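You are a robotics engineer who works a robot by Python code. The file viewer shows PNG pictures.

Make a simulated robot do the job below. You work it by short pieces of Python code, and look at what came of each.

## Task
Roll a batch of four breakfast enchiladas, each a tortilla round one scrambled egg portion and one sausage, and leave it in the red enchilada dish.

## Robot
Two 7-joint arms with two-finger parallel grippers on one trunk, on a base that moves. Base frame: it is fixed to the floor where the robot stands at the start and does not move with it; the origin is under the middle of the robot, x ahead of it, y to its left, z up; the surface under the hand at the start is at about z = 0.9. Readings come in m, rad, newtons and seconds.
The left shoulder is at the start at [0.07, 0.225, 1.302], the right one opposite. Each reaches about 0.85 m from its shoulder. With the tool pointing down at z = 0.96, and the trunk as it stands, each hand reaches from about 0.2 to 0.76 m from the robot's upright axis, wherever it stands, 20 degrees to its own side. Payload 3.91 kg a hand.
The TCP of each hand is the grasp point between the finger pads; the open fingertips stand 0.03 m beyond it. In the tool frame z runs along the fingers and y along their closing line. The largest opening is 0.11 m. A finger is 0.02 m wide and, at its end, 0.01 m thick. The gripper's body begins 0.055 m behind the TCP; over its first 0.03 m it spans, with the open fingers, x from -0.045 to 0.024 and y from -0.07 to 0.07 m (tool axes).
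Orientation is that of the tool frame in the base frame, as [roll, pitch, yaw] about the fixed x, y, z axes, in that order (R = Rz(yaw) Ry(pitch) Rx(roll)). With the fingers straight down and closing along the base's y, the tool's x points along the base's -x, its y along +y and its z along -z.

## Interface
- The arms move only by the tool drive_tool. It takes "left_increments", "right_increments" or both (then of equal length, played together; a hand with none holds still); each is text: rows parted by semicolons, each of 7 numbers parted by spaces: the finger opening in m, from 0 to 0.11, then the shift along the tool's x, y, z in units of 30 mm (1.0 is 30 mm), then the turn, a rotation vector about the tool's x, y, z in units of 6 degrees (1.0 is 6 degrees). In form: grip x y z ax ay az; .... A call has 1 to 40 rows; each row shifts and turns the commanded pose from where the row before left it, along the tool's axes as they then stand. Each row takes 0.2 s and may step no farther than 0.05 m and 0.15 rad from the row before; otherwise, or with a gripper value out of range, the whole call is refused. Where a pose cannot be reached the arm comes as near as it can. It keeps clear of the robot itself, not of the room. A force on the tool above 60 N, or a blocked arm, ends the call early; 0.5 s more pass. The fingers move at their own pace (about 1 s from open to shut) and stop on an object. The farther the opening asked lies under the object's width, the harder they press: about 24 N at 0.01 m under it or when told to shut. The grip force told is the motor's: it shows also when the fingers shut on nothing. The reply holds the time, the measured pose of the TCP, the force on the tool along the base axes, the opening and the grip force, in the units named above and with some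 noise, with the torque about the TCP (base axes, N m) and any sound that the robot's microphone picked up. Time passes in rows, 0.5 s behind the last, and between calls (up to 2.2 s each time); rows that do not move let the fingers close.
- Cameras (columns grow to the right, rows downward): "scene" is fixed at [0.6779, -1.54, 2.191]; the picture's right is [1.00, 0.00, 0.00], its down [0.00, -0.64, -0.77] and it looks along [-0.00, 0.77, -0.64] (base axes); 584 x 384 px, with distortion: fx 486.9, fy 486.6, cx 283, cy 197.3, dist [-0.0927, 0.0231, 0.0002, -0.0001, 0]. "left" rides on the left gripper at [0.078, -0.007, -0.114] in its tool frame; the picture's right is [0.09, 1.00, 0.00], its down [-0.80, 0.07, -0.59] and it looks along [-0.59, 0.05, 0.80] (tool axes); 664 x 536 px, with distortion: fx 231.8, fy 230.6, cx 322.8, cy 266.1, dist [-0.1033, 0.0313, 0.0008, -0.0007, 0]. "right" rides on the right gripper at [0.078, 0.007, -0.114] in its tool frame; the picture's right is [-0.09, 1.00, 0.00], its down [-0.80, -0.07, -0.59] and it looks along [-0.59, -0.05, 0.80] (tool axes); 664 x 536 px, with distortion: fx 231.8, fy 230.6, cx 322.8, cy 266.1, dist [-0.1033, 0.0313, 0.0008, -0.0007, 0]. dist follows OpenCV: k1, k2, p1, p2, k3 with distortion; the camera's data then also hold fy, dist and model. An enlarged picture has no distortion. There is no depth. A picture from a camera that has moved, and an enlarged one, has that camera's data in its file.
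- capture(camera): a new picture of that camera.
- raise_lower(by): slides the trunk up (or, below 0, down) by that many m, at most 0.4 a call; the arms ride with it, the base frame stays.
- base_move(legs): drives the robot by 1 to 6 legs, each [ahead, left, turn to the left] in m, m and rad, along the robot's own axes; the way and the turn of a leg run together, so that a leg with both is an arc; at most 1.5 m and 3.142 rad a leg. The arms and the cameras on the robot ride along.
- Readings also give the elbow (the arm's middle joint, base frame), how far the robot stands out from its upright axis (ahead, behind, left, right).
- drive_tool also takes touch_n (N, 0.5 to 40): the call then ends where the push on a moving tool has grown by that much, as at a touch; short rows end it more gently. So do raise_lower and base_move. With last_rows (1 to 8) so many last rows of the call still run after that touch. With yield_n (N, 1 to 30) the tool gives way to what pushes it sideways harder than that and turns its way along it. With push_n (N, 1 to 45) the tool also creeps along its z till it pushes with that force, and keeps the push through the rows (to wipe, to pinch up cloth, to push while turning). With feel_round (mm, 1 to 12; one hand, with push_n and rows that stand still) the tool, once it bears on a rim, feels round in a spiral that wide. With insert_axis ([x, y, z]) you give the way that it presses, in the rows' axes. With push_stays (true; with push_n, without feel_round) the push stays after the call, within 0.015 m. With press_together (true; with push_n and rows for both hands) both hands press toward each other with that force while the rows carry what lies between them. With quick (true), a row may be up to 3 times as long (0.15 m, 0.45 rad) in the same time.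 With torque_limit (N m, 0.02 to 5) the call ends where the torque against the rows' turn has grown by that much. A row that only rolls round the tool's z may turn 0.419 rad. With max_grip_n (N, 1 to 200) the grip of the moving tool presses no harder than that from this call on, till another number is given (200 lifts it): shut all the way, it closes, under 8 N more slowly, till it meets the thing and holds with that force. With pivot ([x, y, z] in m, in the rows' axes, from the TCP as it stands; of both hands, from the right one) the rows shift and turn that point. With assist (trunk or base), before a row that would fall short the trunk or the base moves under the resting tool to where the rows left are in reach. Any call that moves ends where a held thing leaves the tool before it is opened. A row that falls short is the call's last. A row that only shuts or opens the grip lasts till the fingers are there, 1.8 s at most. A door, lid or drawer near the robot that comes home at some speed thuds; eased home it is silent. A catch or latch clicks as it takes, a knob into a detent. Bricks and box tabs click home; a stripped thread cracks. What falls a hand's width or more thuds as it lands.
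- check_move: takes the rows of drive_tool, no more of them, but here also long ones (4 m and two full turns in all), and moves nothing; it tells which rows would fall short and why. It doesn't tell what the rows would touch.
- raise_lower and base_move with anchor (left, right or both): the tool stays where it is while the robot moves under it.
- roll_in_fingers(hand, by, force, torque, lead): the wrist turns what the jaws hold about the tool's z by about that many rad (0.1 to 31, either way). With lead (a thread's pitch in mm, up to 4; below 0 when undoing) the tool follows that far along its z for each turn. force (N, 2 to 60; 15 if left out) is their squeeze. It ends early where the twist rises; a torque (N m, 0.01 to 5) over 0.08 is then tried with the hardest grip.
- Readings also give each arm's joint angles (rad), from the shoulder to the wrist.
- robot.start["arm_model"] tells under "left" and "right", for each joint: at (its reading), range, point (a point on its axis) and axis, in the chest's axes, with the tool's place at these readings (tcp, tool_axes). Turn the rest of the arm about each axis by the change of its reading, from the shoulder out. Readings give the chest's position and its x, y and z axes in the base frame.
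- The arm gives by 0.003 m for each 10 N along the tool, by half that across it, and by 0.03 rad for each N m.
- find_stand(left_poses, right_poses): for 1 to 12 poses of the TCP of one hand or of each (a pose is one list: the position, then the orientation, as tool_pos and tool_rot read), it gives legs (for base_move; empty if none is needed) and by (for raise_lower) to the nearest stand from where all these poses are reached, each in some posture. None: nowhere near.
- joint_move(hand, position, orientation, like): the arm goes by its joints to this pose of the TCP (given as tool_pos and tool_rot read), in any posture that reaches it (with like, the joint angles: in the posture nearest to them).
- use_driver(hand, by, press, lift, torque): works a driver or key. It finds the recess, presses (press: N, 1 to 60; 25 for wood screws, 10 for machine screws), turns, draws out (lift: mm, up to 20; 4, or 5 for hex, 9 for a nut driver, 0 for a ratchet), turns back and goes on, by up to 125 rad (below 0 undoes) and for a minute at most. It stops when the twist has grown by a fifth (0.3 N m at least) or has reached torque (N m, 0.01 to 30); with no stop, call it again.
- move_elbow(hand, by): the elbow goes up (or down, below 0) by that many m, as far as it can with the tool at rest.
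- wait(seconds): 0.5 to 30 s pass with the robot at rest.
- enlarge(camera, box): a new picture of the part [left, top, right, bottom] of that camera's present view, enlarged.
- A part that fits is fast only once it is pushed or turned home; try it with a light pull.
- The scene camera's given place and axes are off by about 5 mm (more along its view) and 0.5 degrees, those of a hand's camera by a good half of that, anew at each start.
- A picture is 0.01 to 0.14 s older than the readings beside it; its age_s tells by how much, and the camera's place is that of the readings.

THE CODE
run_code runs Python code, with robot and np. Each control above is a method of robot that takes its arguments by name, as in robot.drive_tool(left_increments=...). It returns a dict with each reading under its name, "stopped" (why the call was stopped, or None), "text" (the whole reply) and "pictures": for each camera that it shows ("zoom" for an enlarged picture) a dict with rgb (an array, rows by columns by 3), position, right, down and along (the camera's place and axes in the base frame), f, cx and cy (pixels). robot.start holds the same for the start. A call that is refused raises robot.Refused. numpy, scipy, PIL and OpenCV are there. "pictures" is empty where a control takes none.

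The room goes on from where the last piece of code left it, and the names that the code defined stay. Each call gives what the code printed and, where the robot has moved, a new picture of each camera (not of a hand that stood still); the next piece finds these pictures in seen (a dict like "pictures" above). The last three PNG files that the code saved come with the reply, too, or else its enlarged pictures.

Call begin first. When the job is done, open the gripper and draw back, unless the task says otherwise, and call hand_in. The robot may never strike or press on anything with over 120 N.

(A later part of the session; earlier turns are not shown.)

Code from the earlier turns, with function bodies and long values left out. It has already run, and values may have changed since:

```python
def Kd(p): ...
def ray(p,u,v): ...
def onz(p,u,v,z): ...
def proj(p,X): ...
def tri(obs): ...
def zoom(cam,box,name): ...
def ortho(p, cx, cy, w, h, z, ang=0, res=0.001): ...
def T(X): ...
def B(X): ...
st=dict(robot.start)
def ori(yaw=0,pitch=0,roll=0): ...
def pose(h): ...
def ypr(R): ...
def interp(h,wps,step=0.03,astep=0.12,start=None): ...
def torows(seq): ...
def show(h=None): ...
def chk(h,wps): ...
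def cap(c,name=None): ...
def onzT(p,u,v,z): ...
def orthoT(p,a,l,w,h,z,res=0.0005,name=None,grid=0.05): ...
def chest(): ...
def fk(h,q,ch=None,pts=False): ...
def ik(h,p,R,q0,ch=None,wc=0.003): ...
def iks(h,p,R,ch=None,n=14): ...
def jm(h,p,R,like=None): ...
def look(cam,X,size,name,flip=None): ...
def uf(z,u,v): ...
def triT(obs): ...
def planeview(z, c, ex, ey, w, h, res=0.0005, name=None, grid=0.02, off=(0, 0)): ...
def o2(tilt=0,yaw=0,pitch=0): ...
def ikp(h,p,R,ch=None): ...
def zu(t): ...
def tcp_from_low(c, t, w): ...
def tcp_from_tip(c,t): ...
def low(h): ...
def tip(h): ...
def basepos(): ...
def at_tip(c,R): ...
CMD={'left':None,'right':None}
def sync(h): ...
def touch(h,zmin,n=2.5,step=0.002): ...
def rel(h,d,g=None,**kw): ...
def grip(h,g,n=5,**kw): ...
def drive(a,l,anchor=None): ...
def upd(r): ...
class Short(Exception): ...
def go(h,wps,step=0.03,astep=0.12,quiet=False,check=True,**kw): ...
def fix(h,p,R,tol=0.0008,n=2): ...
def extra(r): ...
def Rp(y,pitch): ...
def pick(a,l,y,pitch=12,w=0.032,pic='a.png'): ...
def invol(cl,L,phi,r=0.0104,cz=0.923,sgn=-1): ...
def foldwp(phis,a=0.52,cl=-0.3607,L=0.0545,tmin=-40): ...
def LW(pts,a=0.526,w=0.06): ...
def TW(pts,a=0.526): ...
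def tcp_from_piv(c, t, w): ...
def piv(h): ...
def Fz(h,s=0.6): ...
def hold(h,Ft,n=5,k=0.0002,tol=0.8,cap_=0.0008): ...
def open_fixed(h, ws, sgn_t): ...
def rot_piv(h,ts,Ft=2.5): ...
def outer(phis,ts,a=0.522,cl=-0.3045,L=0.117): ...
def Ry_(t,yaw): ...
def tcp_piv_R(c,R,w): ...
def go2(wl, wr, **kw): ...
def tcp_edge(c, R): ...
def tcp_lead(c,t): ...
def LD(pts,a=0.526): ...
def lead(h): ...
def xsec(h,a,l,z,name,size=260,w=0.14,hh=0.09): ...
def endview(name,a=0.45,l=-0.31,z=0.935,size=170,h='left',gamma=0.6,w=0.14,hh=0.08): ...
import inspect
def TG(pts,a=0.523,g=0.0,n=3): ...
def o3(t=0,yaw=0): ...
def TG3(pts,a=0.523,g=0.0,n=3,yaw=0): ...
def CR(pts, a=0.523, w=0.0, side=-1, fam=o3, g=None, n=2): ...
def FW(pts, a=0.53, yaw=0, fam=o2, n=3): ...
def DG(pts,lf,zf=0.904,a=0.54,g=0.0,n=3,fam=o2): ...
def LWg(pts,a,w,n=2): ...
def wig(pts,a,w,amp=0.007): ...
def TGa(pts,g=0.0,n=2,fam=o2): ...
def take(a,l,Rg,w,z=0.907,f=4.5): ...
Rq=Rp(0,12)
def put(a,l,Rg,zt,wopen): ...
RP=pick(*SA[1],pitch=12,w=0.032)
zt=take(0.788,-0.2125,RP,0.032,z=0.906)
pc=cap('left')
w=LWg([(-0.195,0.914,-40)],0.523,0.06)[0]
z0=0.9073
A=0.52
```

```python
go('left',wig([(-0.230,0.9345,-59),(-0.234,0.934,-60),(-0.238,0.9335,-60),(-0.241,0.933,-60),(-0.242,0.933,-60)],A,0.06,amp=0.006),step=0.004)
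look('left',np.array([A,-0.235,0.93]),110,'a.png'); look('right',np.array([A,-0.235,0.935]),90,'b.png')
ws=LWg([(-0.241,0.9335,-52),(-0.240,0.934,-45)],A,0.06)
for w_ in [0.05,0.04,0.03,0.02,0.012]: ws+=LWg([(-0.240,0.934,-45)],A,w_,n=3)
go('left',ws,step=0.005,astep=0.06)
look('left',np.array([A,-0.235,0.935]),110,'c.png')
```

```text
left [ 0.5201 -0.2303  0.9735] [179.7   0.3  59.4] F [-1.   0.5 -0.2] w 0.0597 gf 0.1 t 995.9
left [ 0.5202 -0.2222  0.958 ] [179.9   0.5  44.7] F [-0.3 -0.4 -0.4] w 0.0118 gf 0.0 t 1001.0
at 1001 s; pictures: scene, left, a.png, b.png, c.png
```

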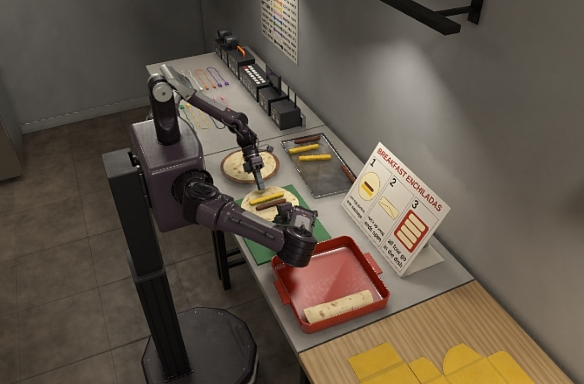

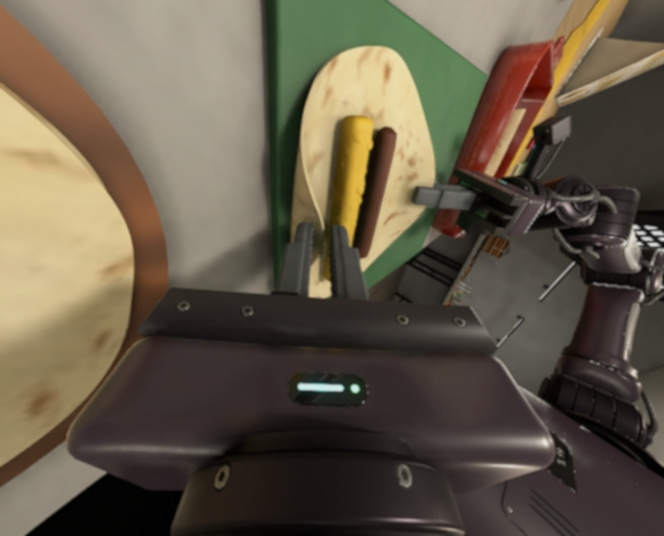

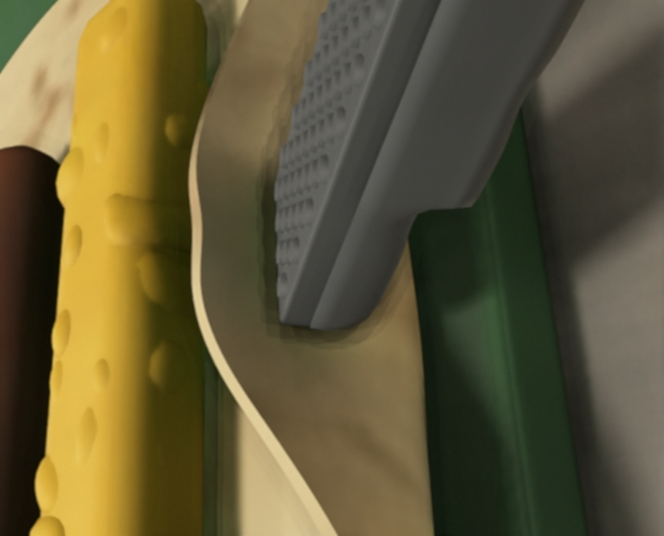

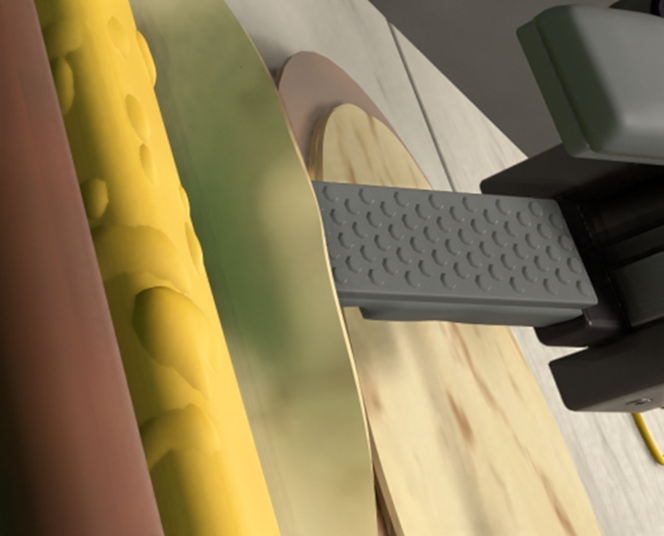

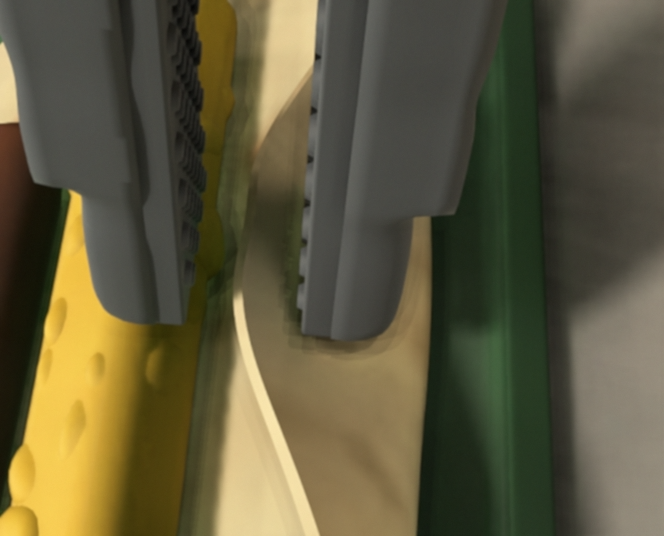

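```python
go('left',wig([(-0.2405,0.9325,-45),(-0.241,0.931,-45),(-0.2415,0.9295,-45),(-0.2415,0.929,-45)],A,0.012,amp=0.005),step=0.004)
look('left',np.array([A,-0.235,0.935]),110,'a.png')
w=LWg([(-0.2415,0.929,-45)],A,0.003)[0]
go('left',[(w[0],w[1],0.005,3)])
grip('left',0.0,n=7,max_grip_n=10)
print(tip('left'))
look('left',np.array([A,-0.235,0.935]),110,'b.png')
```

```text
left [ 0.5197 -0.2244  0.9535] [179.9   0.5  44.7] F [-0.3 -0.5  0.2] w 0.0118 gf 0.1 t 1003.4
left [ 0.519  -0.2221  0.951 ] [179.9   0.2  45. ] F [-0.2  0.4 -0.4] w 0.0058 gf 0.0 t 1004.7
left [ 0.5192 -0.2223  0.9513] [179.9   0.3  45.1] F [ 0.2  0.4 -0.3] w 0.002 gf 8.8 t 1007.3
[ 0.5191 -0.2435  0.9301]
at 1007 s; pictures: scene, left, a.png, b.png
```

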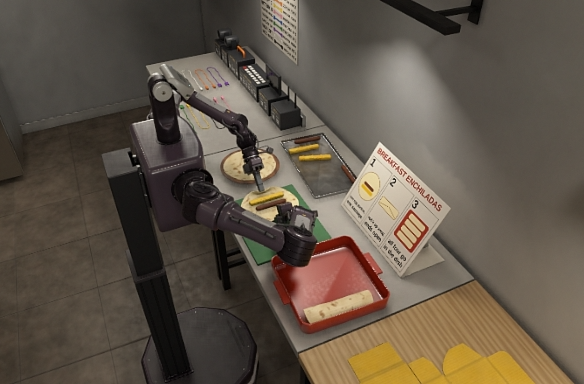

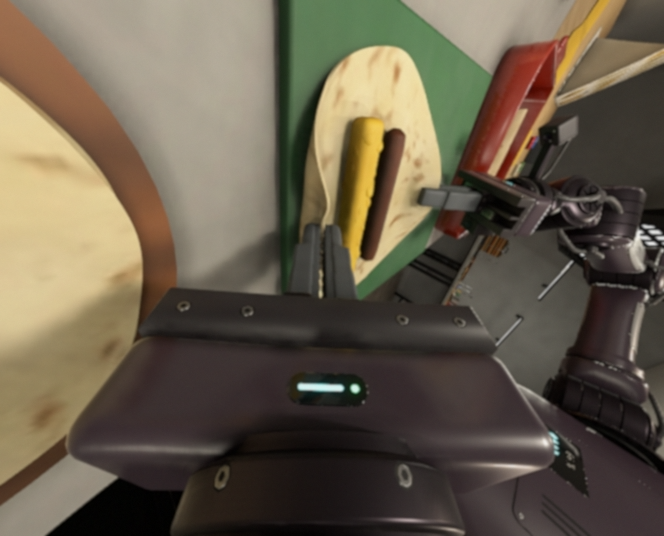

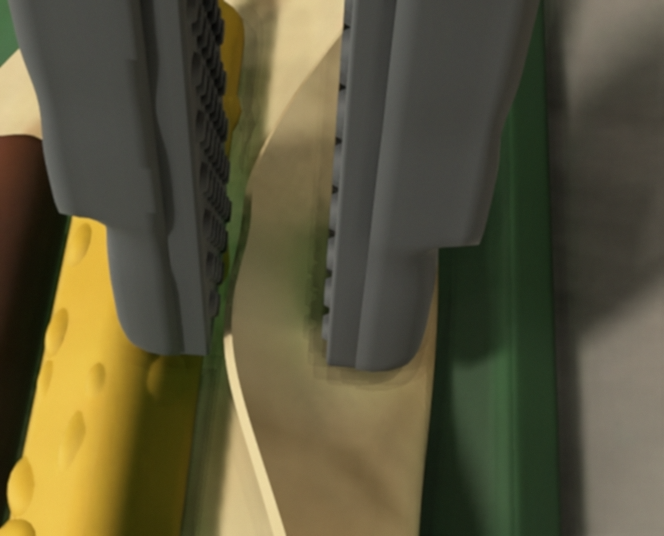

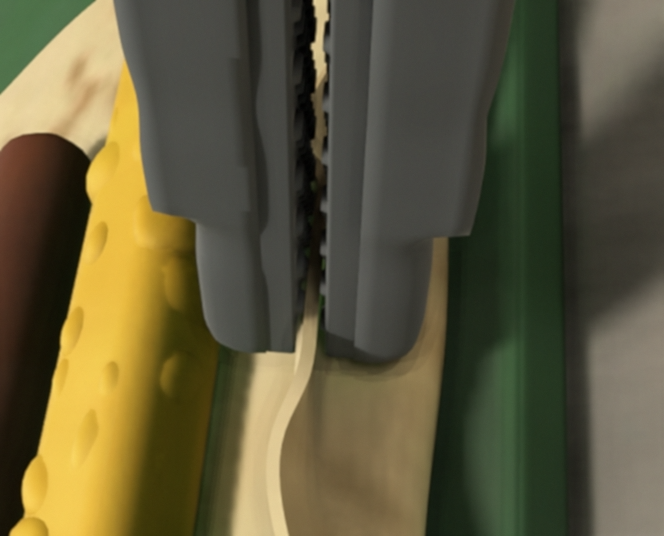

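```python
def TL(pts,a,g=0.0,n=2): return TGa([(a,l,z,t) for l,z,t in pts],g,n)
CMD['left']=None
go('left',TL([(-0.243,0.930,-30),(-0.240,0.929,-10),(-0.238,0.928,5),(-0.236,0.927,15)],A),step=0.004,astep=0.07)
show('right')
look('left',np.array([A,-0.235,0.925]),130,'a.png')
go('left',TL([(-0.2345,0.926,28),(-0.2335,0.9255,40),(-0.233,0.925,45)],A),step=0.004,astep=0.07)
show('right')
look('left',np.array([A,-0.235,0.925]),130,'b.png')
```

```text
left [ 0.5213 -0.2443  0.956 ] [180.    0.1 -15.2] F [0.1 0.4 0.7] w 0.0019 gf 9.1 t 1011.6
right [ 0.5182 -0.4329  0.9448] [-179.9   -0.   -52.3] F [ 0.2  0.2 -0.6] w 0.0017 gf 9.6 t 1011.6
left [ 0.5202 -0.2528  0.9472] [179.8  -0.2 -44.9] F [0.7 0.7 0.5] w 0.0019 gf 8.8 t 1014.6
right [ 0.5195 -0.4336  0.9442] [-179.9   -0.   -52.3] F [ 1.1  1.3 -0.9] w 0.0017 gf 10.0 t 1014.6
at 1015 s; pictures: scene, left, a.png, b.png
```

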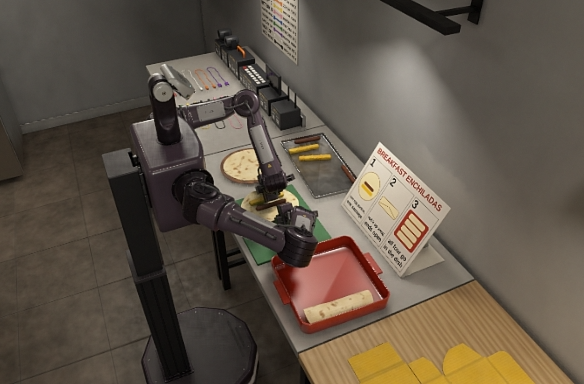

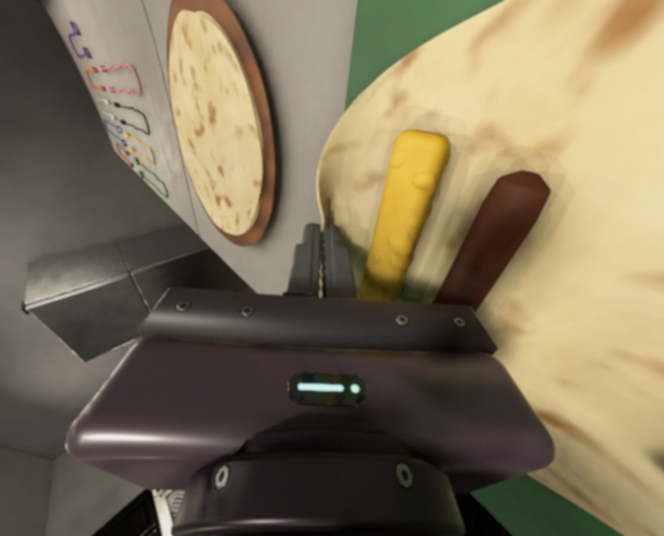

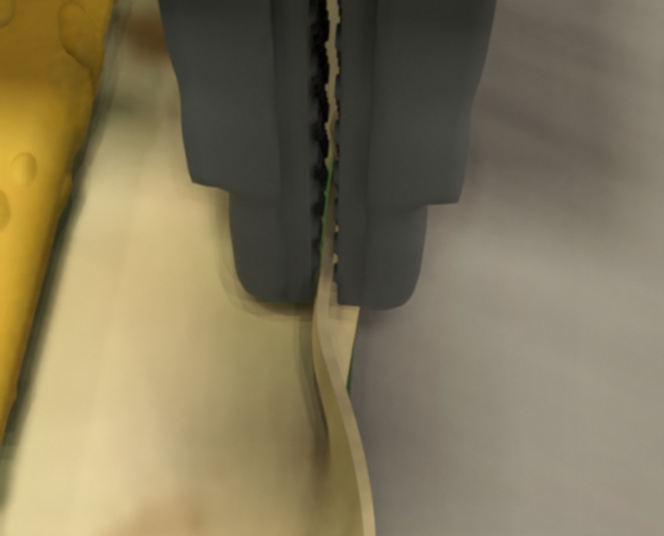

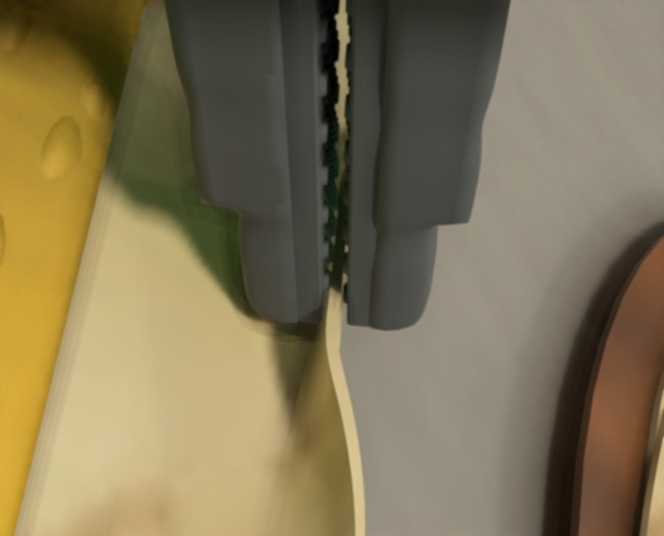

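```python
pp,RR=CMD['left']
touch('left',pp[2]-0.007,n=2.5,step=0.001)
print(tip('left')); show('right')
CMD['left']=None
go('left',TL([(-0.232,0.9235,30),(-0.231,0.922,15),(-0.2305,0.921,5)],A),step=0.004,astep=0.08)
w=TL([(-0.2305,0.921,5)],A)[0]
go('left',[(w[0],w[1],0.012,4),(w[0],w[1],0.035,4)],max_grip_n=200)
look('left',np.array([A,-0.235,0.925]),150,'a.png')
go('left',[(w[0]+np.array([0,0,0.05]),o2(0),0.035,3),(np.array([0.52,-0.27,1.03]),o2(0),0.11,3)],step=0.015)
pc=cap('left'); orthoT(pc,0.53,-0.28,0.22,0.26,0.914,res=0.0004,name='b.png',grid=0.02)
look('right',np.array([A,-0.235,0.925]),160,'c.png')
```

```text
touch: stopped in row 6 ( []
left [ 0.5204 -0.2532  0.9429] [179.9  -0.2 -45.1] F [0.5 0.6 2.7] w 0.0019 gf 9.2 t 1016.9
[ 0.5205 -0.232   0.9217]
right [ 0.5195 -0.4336  0.9442] [-179.9   -0.   -52.3] F [ 0.2  0.5 -0.1] w 0.0017 gf 9.8 t 1016.9
left [ 0.5193 -0.2328  0.9499] [179.8  -0.1  -5.1] F [ 0.2 -0.2  0.3] w 0.0019 gf 8.8 t 1020.5
left [ 0.5197 -0.2327  0.9499] [179.8   0.1  -5.1] F [0.7 0.8 0.2] w 0.0348 gf 0.1 t 1022.9
left [ 0.5214 -0.2708  1.0296] [179.6   0.4  -0.1] F [-0.1 -0.1 -0.6] w 0.1099 gf 0.0 t 1024.9
at 1025 s; pictures: scene, left, a.png, b.png, c.png
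```

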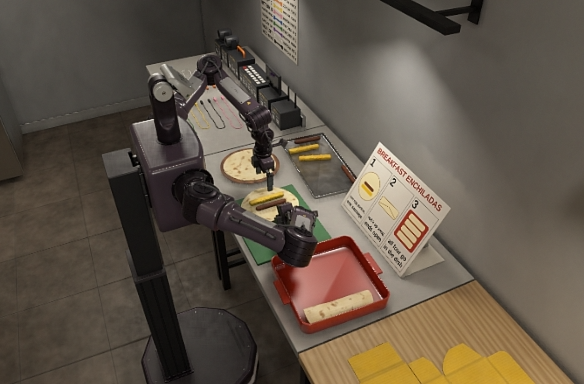

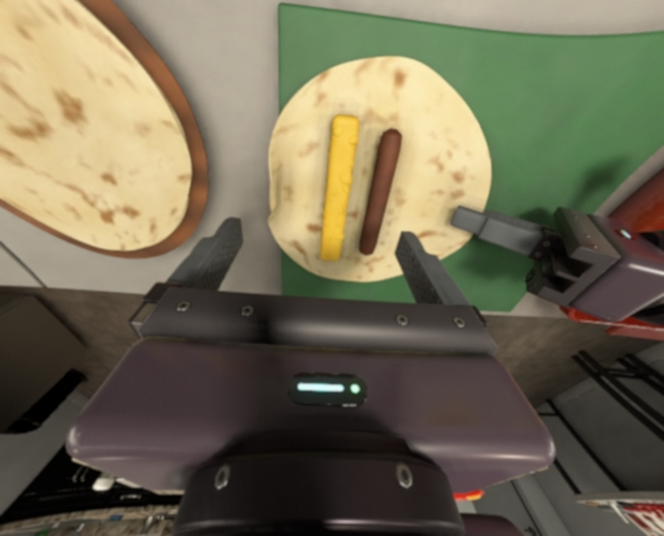

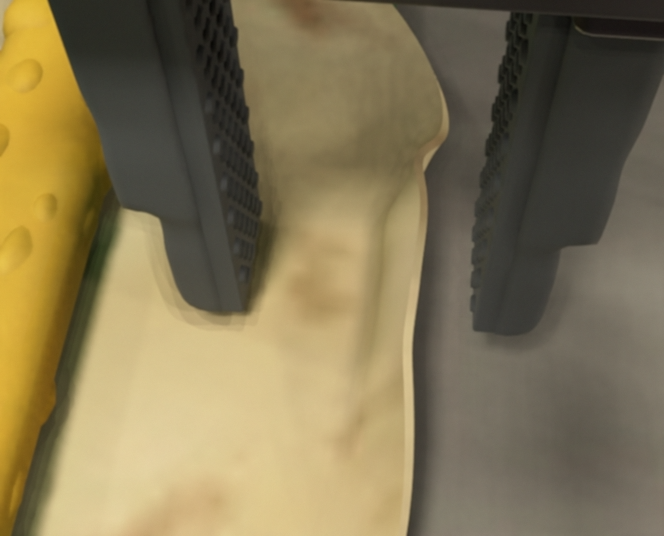

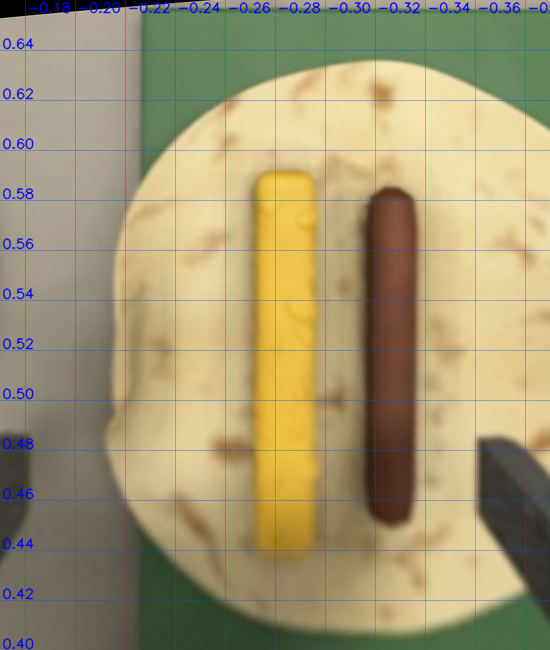

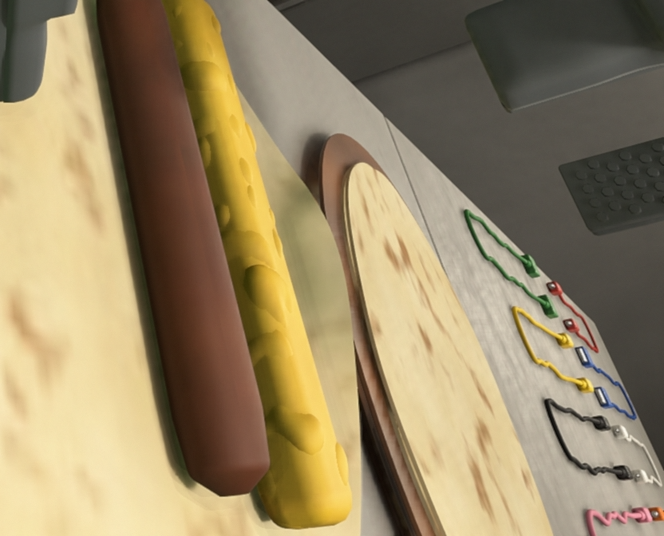

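```python
go('left',TL([(-0.33,0.985,0)],0.518,n=7)+TL([(-0.352,0.96,0),(-0.352,0.922,0)],0.518),step=0.015)
w=TL([(-0.352,0.918,0)],0.518)[0]; go('left',[w]); fix('left',w[0],w[1])
go('left',TL([(-0.302,0.918,0)],0.518),step=0.003,touch_n=4)
show('right')
pc=cap('left'); orthoT(pc,0.55,-0.28,0.18,0.20,0.925,res=0.0003,name='b.png',grid=0.02)
```

```text
left [ 0.5184 -0.3532  0.9525] [179.6   0.4  -0.1] F [-0.4  0.2  0.6] w 0.0 gf 19.0 t 1027.9
left [ 0.5188 -0.3509  0.9488] [179.7   0.4  -0.1] F [-0.  -0.5  0.6] w 0.0 gf 18.6 t 1028.8
left [ 0.5177 -0.3023  0.948 ] [179.8   0.1   0.1] F [-0.4 -0.4  0.1] w 0.0 gf 18.9 t 1035.2
right [ 0.5192 -0.4331  0.944 ] [-179.9   -0.   -52.3] F [ 0.1  0.3 -0.3] w 0.0017 gf 9.8 t 1035.2
at 1035 s; pictures: scene, left, b.png
```

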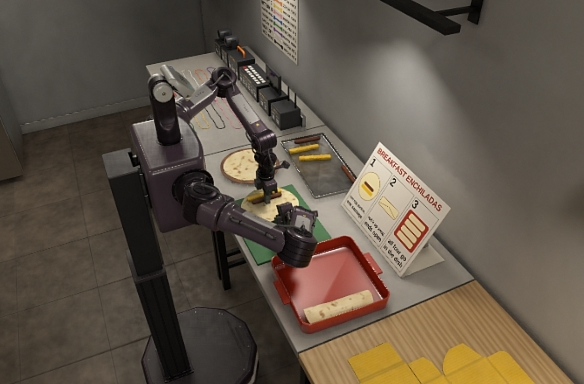

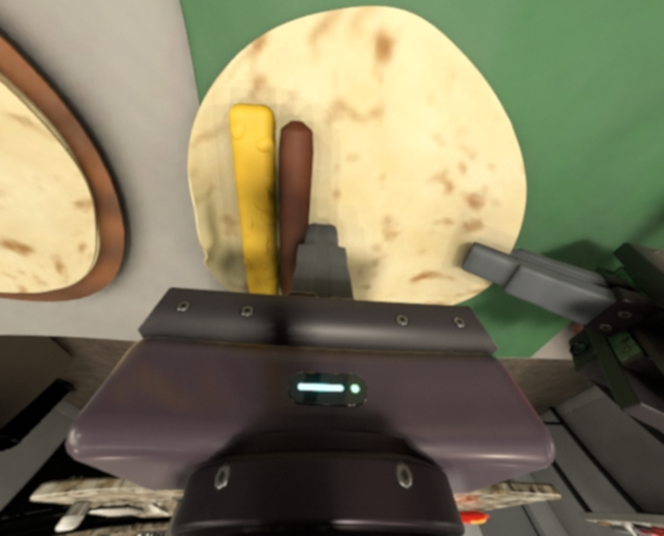

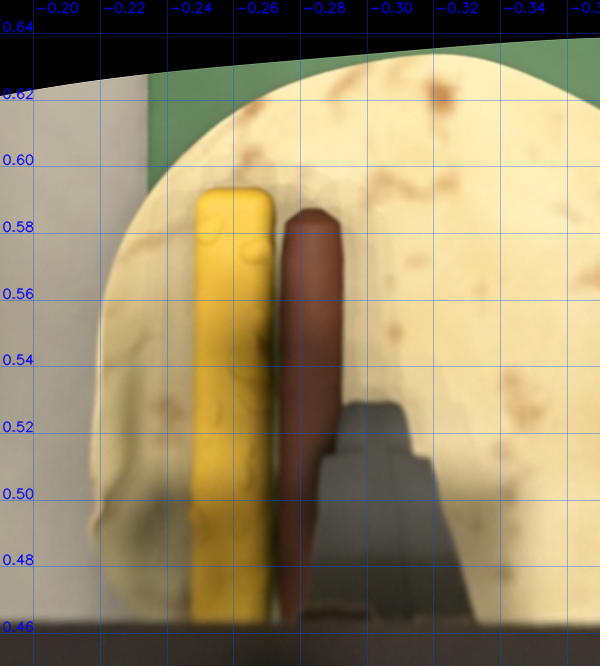

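```python
CMD['right']=None
go('right',TL([(-0.423,0.927,52)],0.519),step=0.002)
go('left',TL([(-0.297,0.918,0)],0.518),step=0.002)
pc=cap('left'); orthoT(pc,0.55,-0.28,0.18,0.20,0.925,res=0.0003,name='a.png',grid=0.02)
go('left',TL([(-0.301,0.92,0),(-0.30,0.98,0),(-0.245,1.0,0)],0.518),step=0.015)
pc=cap('left'); orthoT(pc,0.53,-0.28,0.18,0.24,0.925,res=0.0003,name='b.png',grid=0.02)
print(tip('right'))
```

```text
right [ 0.52   -0.4457  0.9463] [-179.9   -0.   -52.3] F [ 1.2  0.5 -0.2] w 0.0017 gf 9.9 t 1037.5
left [ 0.517  -0.2971  0.9476] [179.9   0.1   0.1] F [ 0.2 -0.1 -0.2] w 0.0 gf 19.0 t 1038.6
left [ 0.518  -0.2458  1.0292] [179.8   0.1   0.1] F [ 0.2 -0.3 -0.7] w 0.0 gf 18.3 t 1041.4
[ 0.5196 -0.4227  0.926 ]
at 1041 s; pictures: scene, right, left, a.png, b.png
```

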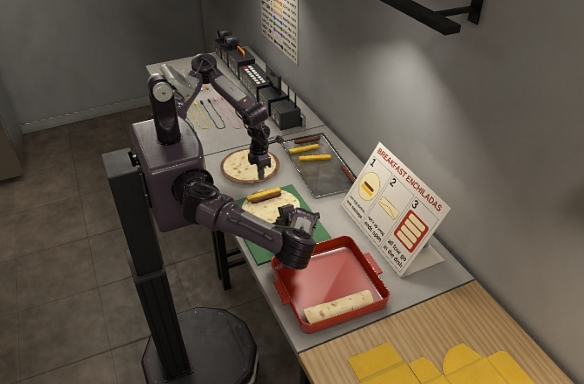

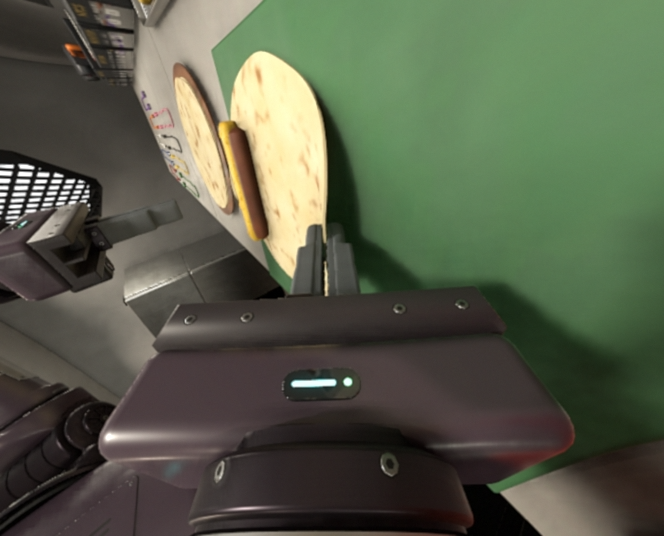

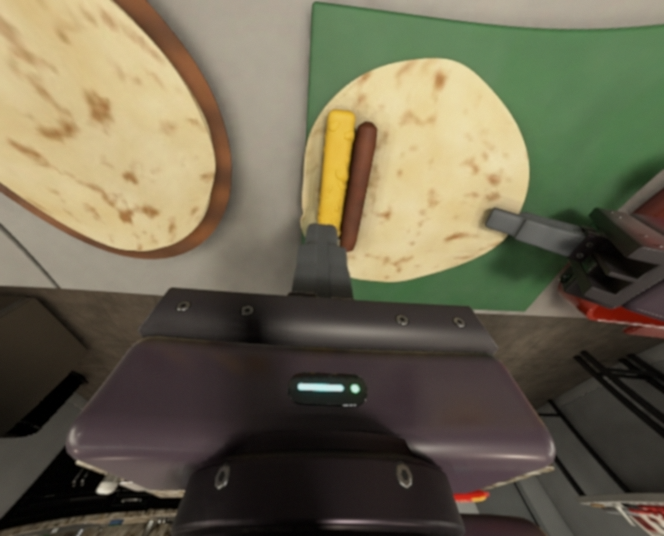

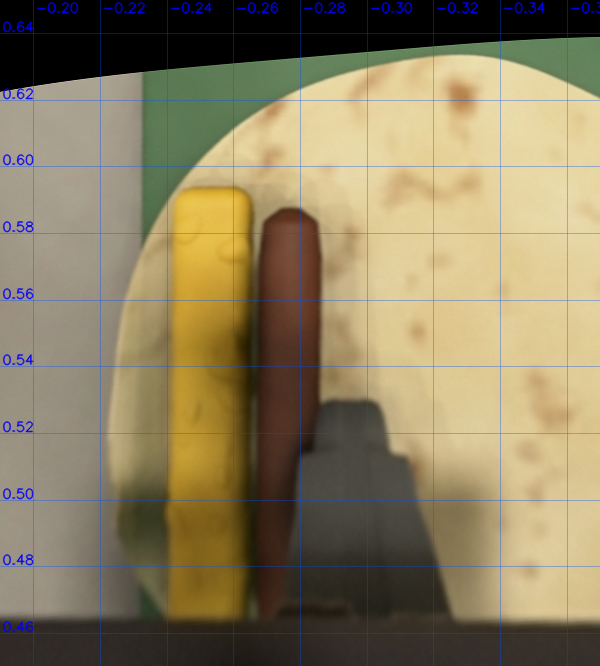

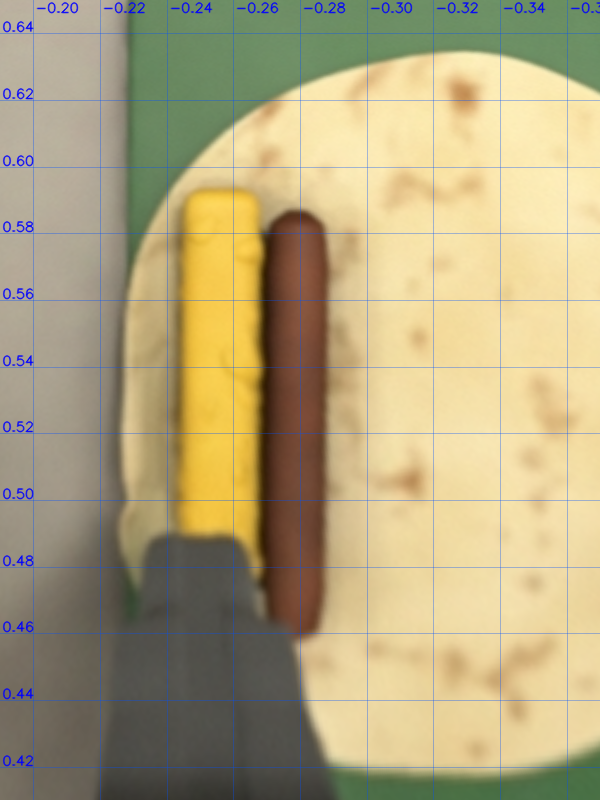

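```python
go('left',TL([(-0.303,0.97,0),(-0.303,0.919,0)],0.519),step=0.015)
go('left',TL([(-0.294,0.918,0)],0.519),step=0.002)
go('right',TL([(-0.428,0.927,52)],0.519),step=0.002)
go('left',TL([(-0.305,0.92,0),(-0.305,0.96,0)],0.519),step=0.01)
go('right',TL([(-0.433,0.927,52)],0.519),step=0.002)
go('left',TL([(-0.245,1.0,0)],0.50),step=0.015)
pc=cap('left'); orthoT(pc,0.53,-0.28,0.18,0.24,0.925,res=0.0003,name='b.png',grid=0.02)
print(tip('right'))
for w in outer([15,45,90,120,150],[50,42,0,-20,-40],a=0.52,cl=-0.28,L=0.15): print(np.round(w[0]+0.03*w[1][:,2],4),len(w))
```

```text
left [ 0.5176 -0.3043  0.949 ] [179.9   0.2   0. ] F [ 0.1 -0.4  0.1] w 0.0 gf 18.8 t 1043.5
left [ 0.5179 -0.2933  0.9485] [179.8   0.1   0.1] F [-0.7 -0.7  0.8] w 0.0 gf 19.3 t 1044.8
right [ 0.5206 -0.4514  0.9459] [180.    0.1 -52.4] F [ 0.5  1.6 -0.4] w 0.0017 gf 9.8 t 1045.7
left [ 0.5181 -0.3056  0.9892] [179.8   0.1   0.1] F [-0.2  0.8 -0.5] w 0.0 gf 18.2 t 1047.4
right [ 0.5192 -0.4552  0.9471] [-179.9   -0.   -52.3] F [0.3 0.3 0. ] w 0.0017 gf 9.6 t 1048.2
left [ 0.4994 -0.2455  1.0283] [179.8   0.1   0.1] F [-0.2 -1.1  0.6] w 0.0 gf 18.9 t 1049.9
[ 0.5194 -0.4314  0.9286]
[ 0.52   -0.425   0.9511] 2
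[ 0.52   -0.3876  1.0159] 2
[ 0.52   -0.2904  1.0567] 2
[ 0.52   -0.2249  1.0392] 2
[ 0.52   -0.1789  0.9934] 2
at 1050 s; pictures: scene, right, left, b.png
```

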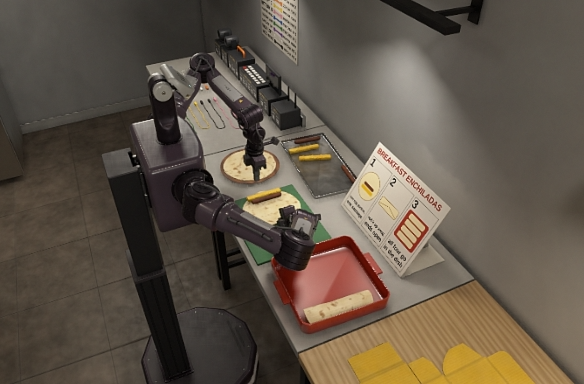

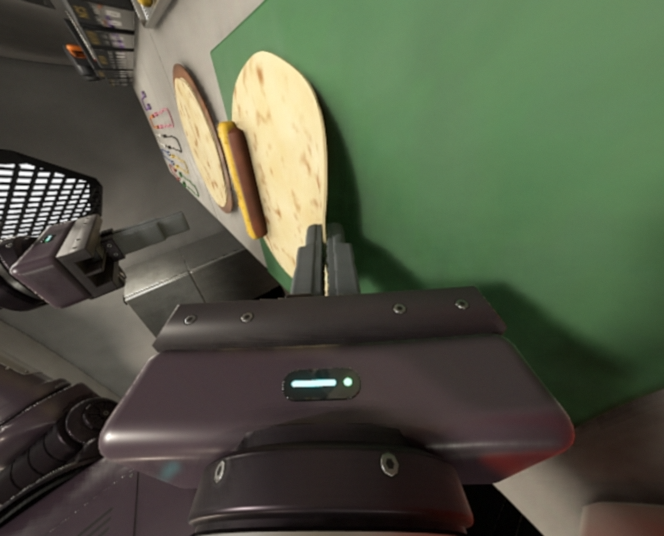

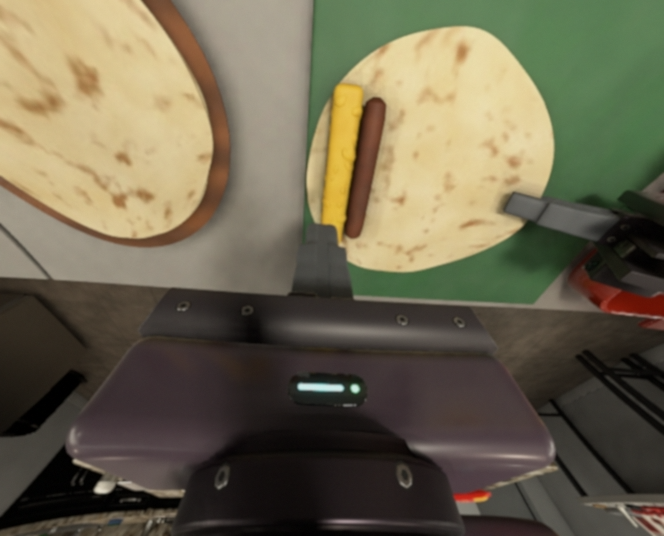

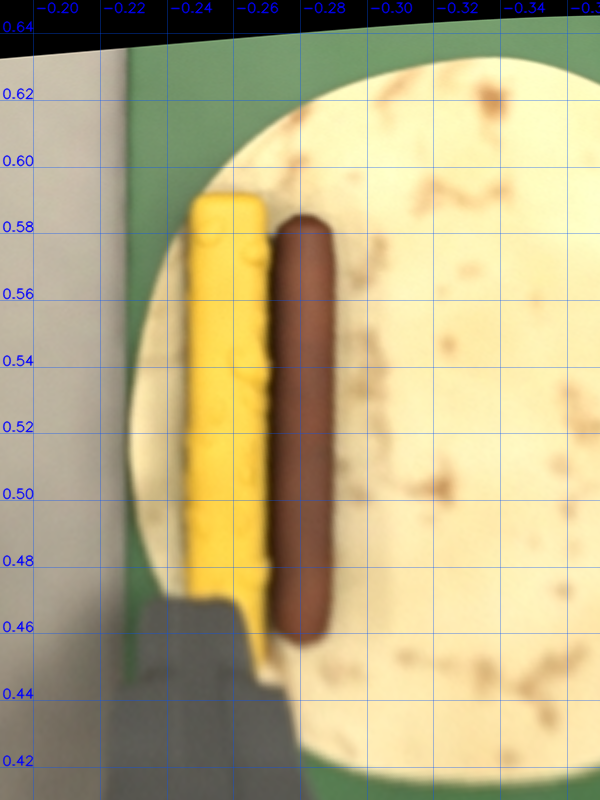

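```python
def to_endview(l):
    b=basepos()[0]; lb=b[1]
    p1=np.array([0.43,lb+0.24,1.07])
    go('left',[(p1,o2(0),0.06,2),(p1,ori(-90),0.06,2),(p1,ori(0,10),0.06,2),(np.array([0.40,lb+0.18,1.04]),ori(-25,48),0.11,2)],astep=0.14,quiet=True)
    go('left',[(np.array([0.365,l+0.02,1.0]),ori(-20,48),0.11,2),(np.array([0.36,l,0.96]),ori(-12,50),0.11,2),(np.array([0.352,l,0.944]),ori(-6,58),0.11,3)])
def from_endview():
    b=basepos()[0]; lb=b[1]; l=pose('left')[0][1]
    p1=np.array([0.43,lb+0.24,1.07])
    go('left',[(np.array([0.35,l,0.99]),ori(-8,55),0.11,2),(np.array([0.365,lb+0.08,1.01]),ori(-15,48),0.11,2),(np.array([0.39,lb+0.18,1.04]),ori(-20,48),0.11,2)],quiet=True)
    go('left',[(p1,ori(0,10),0.06,2),(p1,ori(-90),0.06,2),(p1,ori(-179.9),0.06,2)],astep=0.14)
go('left',[(np.array([0.52,-0.18,1.07]),o2(0),0.06,2)])
drive(-0.03,-0.31,anchor='right')
to_endview(-0.255)
endview('a.png',0.52,-0.26,0.93,size=130,w=0.14,hh=0.07)
```

```text
left [ 0.5176 -0.1787  1.0708] [179.7  -0.2  -0.1] F [-0.1  0.4 -0.2] w 0.0604 gf 0.0 t 1051.5
None [] (array([-0.0277, -0.3147]), 0.0030000000000000027)
left [ 0.3802 -0.0788  1.0696] [179.7  -0.2   0. ] F [-0.7  0.1  0.3] w 0.0604 gf 0.1 t 1055.4
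right [ 0.522  -0.4544  0.9463] [-179.9   -0.   -52.3] F [-0.4  0.1 -0.4] w 0.0017 gf 10.2 t 1055.4
left [ 0.3535 -0.2561  0.9464] [-5.8 58.1 -0.1] F [ 0.4 -0.1 -0.2] w 0.1098 gf 0.1 t 1065.5
at 1066 s; pictures: scene, left, a.png
```

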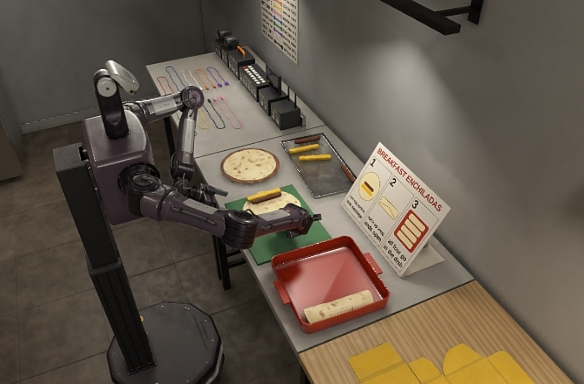

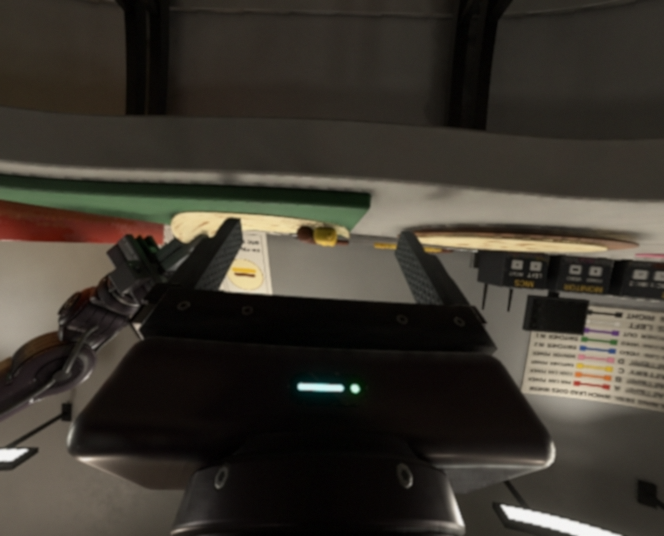

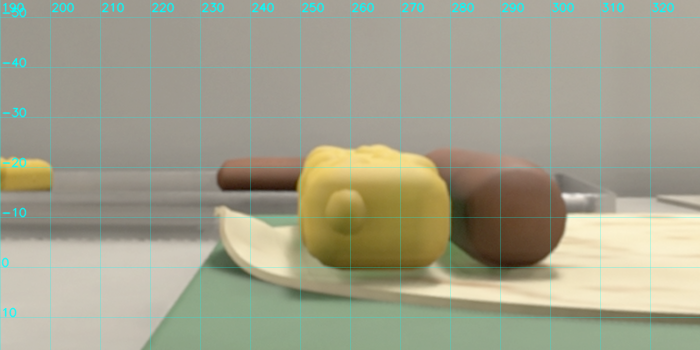

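```python
R45=ori(0,45)
def P45(a,l,zlow,g,n=3):  # zlow: height of the finger's lowest corner
    return (at_tip(np.array([a,l,zlow+0.0071]),R45),R45,g,n)
wl=[(np.array([0.355,-0.262,0.985]),ori(-3,50),0.06,4),P45(0.53,-0.276,0.955,0.056),P45(0.53,-0.276,0.943,0.056)]
go('left',wl,step=0.02)
fix('left',wl[-1][0],R45)
endview('a.png',0.53,-0.27,0.935,size=200,w=0.12,hh=0.07)
```

```text
left [ 0.5097 -0.2782  0.9722] [ 0.  44.9  0.1] F [1.  0.3 0.3] w 0.0558 gf 0.0 t 1069.0
at 1072 s; pictures: scene, left, a.png
```

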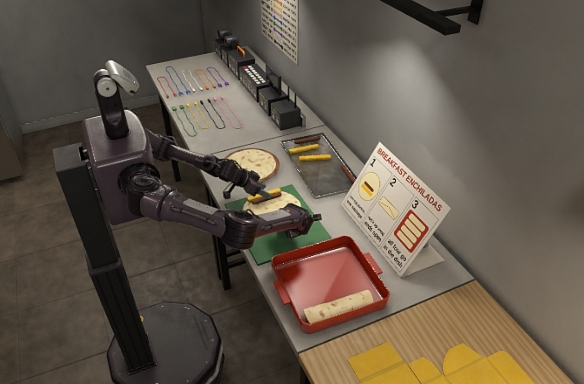

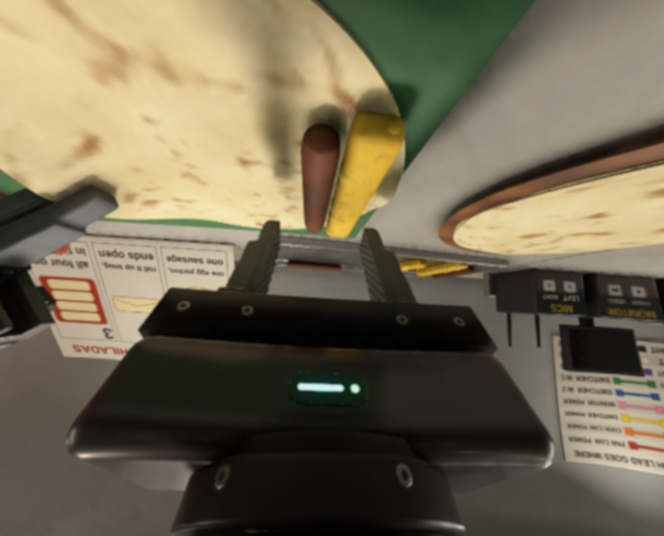

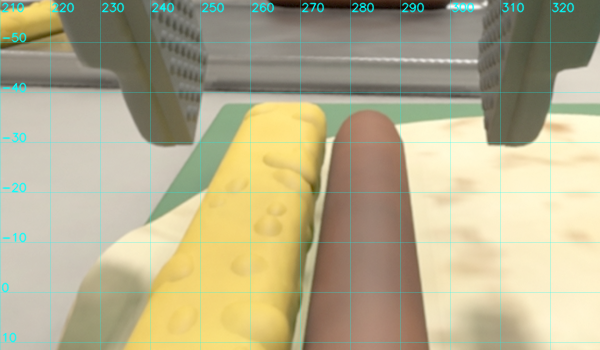

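```python
go('left',[P45(0.532,-0.2695,0.943,0.055),P45(0.532,-0.2695,0.9185,0.055)],step=0.004,touch_n=3)
grip('left',0.0,n=9,max_grip_n=4)
go('left',[P45(0.532,-0.2705,0.9205,0.0),P45(0.532,-0.2825,0.9205,0.0),P45(0.532,-0.2825,0.9188,0.0)],step=0.002)
go('left',[P45(0.532,-0.2825,0.9188,0.054,4),P45(0.532,-0.2825,0.945,0.054,3)],step=0.008,max_grip_n=200)
go('left',[P45(0.532,-0.266,0.945,0.086,4)])
endview('a.png',0.525,-0.26,0.925,size=200,w=0.12,hh=0.07)
```

```text
left [ 0.5093 -0.2712  0.9456] [-0.1 45.   0. ] F [ 0.6 -0.2 -0.7] w 0.0553 gf 0.1 t 1074.1
left [ 0.5093 -0.2711  0.9456] [-0.1 45.3 -0. ] F [-0.7 -1.2  1.6] w 0.0458 gf 5.1 t 1080.9
left [ 0.512  -0.2847  0.9475] [-0.1 45.1  0.1] F [ 0.3 -0.1 -0.7] w 0.0458 gf 5.2 t 1083.6
left [ 0.5093 -0.2841  0.9722] [-0.2 45.   0.2] F [-0.9  0.3  0. ] w 0.0537 gf 0.0 t 1086.4
left [ 0.5103 -0.2666  0.9735] [-0.1 45.4 -0. ] F [0.1 0.5 0.1] w 0.0858 gf 0.2 t 1087.5
at 1088 s; pictures: scene, left, a.png
```

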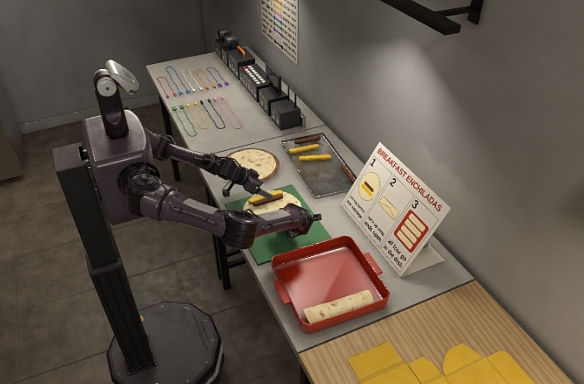

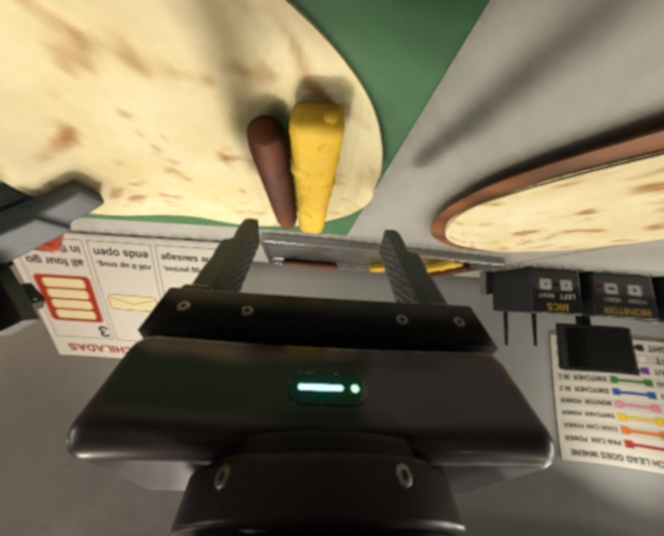

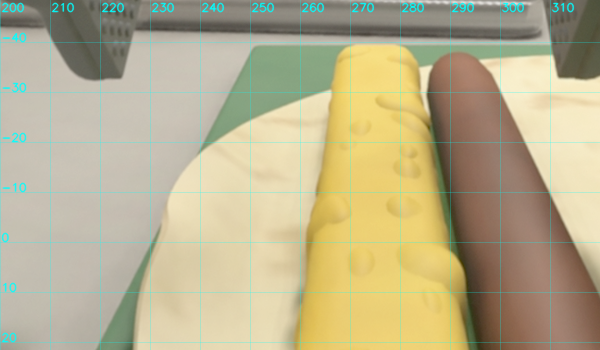

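```python
go('left',[P45(0.532,-0.2835,0.945,0.057,4),P45(0.532,-0.2835,0.9175,0.057)],step=0.006,touch_n=3)
grip('left',0.0,n=9,max_grip_n=5)
go('left',[P45(0.532,-0.2835,0.922,0.0),P45(0.532,-0.327,0.922,0.0),P45(0.532,-0.327,0.9178,0.0)],step=0.005)
go('left',[P45(0.532,-0.327,0.9178,0.054,4),P45(0.532,-0.327,0.955,0.054,3)],step=0.008,max_grip_n=200)
go('left',[P45(0.47,-0.27,0.975,0.06,2),(np.array([0.40,-0.20,1.04]),ori(-15,40),0.06,2)])
p1=np.array([0.43,-0.08,1.07])
go('left',[(p1,ori(0,10),0.06,2),(p1,ori(-90),0.06,2),(p1,ori(-179.9),0.06,2)],astep=0.14)
drive(0.11,-0.41,anchor='right')
go('left',[(np.array([0.50,-0.245,1.03]),o2(0),0.06,2)])
pc=cap('left'); orthoT(pc,0.53,-0.29,0.20,0.24,0.918,res=0.0003,name='b.png',grid=0.02)
```

```text
left [ 0.5107 -0.2838  0.945 ] [-0.2 45.1  0. ] F [0.3 1.4 0.3] w 0.057 gf 0.0 t 1089.9
left [ 0.5109 -0.2838  0.945 ] [-0.3 45.1  0.1] F [ 0.3  0.1 -0.3] w 0.0455 gf 5.9 t 1096.7
left [ 0.5096 -0.3268  0.9455] [-0.3 45.1  0.1] F [-0.1  0.4 -1.6] w 0.0455 gf 6.0 t 1100.2
left [ 0.5102 -0.3287  0.984 ] [-0.3 45.1  0.4] F [ 0.3 -1.   0.3] w 0.054 gf 0.1 t 1102.9
left [ 0.3999 -0.1989  1.0382] [-15.3  40.1   0.1] F [-0.3  0.8 -0.3] w 0.0598 gf 0.0 t 1104.9
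Traceback (most recent call last):
  File "code161", line 8, in <module>
    go('left',[(p1,ori(0,10),0.06,2),(p1,ori(-90),0.06,2),(p1,ori(-179.9),0.06,2)],astep=0.14)
    ~~^^^^^^^^^^^^^^^^^^^^^^^^^^^^^^^^^^^^^^^^^^^^^^^^^^^^^^^^^^^^^^^^^^^^^^^^^^^^^^^^^^^^^^^^
  File "code38", line 20, in go
    CMD[h]=seq[i][:2]; raise Short(c)
                       ^^^^^^^^^^^^^^
Short: left hand would fall short: row 2, 3, 4, 5, 6, 7, 8, 9, 10, 11, 12, 13, 14, 15, 16, 17, 19 (row 2: the arm would meet the robot's body; short by 0.022 m and 0.105 rad; another posture of the arm reaches the last pose; with assist the robot looks for a place from which the rows are in reach)
at 1105 s; pictures: scene, left
```

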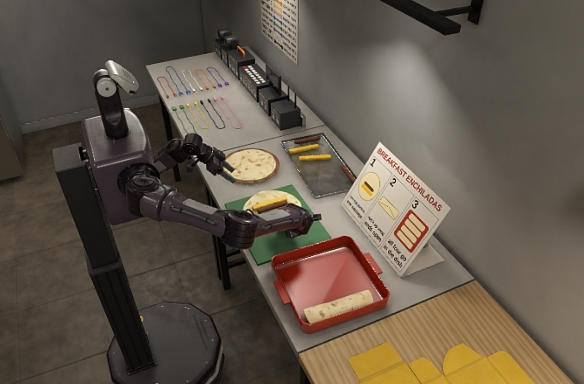

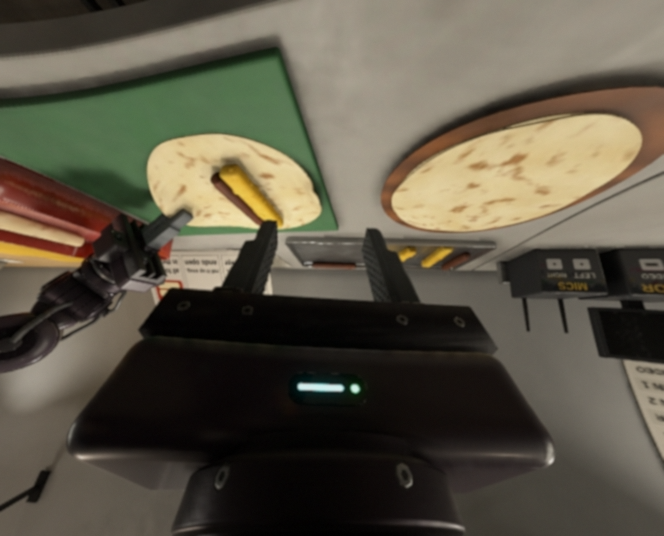

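```python
print(st['left_joint angles'],T(st['left_elbow']),T(st['chest position']))
print([j['range'] for j in robot.start['arm_model']['left']['joints']] if 'joints' in robot.start['arm_model']['left'] else robot.start['arm_model']['left'])
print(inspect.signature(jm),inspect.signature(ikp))
pp,RR=pose('left')
for nm,w in [('out',[(np.array([0.42,-0.08,1.05]),RR,0.06,2)]),('out2',[(np.array([0.50,-0.10,1.05]),RR,0.06,2),(np.array([0.50,-0.08,1.07]),ori(0,10),0.06,2)])]:
    print(nm); chk('left',w)
```

```text
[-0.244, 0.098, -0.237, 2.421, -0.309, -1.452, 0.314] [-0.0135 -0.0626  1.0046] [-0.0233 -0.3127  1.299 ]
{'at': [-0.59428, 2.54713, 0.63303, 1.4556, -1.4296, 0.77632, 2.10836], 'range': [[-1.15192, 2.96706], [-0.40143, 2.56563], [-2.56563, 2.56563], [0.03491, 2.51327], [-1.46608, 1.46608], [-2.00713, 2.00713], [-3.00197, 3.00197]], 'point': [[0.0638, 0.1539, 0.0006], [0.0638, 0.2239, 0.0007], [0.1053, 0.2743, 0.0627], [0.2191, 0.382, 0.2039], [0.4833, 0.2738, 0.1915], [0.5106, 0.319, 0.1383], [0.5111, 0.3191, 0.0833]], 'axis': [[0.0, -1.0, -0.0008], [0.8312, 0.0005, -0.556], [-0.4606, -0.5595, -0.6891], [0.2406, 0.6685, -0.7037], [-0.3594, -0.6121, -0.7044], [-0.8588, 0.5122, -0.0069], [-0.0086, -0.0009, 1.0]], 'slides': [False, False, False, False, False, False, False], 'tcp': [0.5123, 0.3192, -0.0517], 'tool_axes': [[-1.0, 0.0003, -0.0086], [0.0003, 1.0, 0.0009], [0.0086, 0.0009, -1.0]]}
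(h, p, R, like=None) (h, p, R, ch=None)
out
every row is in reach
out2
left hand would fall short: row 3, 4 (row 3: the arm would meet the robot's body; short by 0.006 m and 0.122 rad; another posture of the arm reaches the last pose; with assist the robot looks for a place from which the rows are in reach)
at 1105 s; pictures: scene
```

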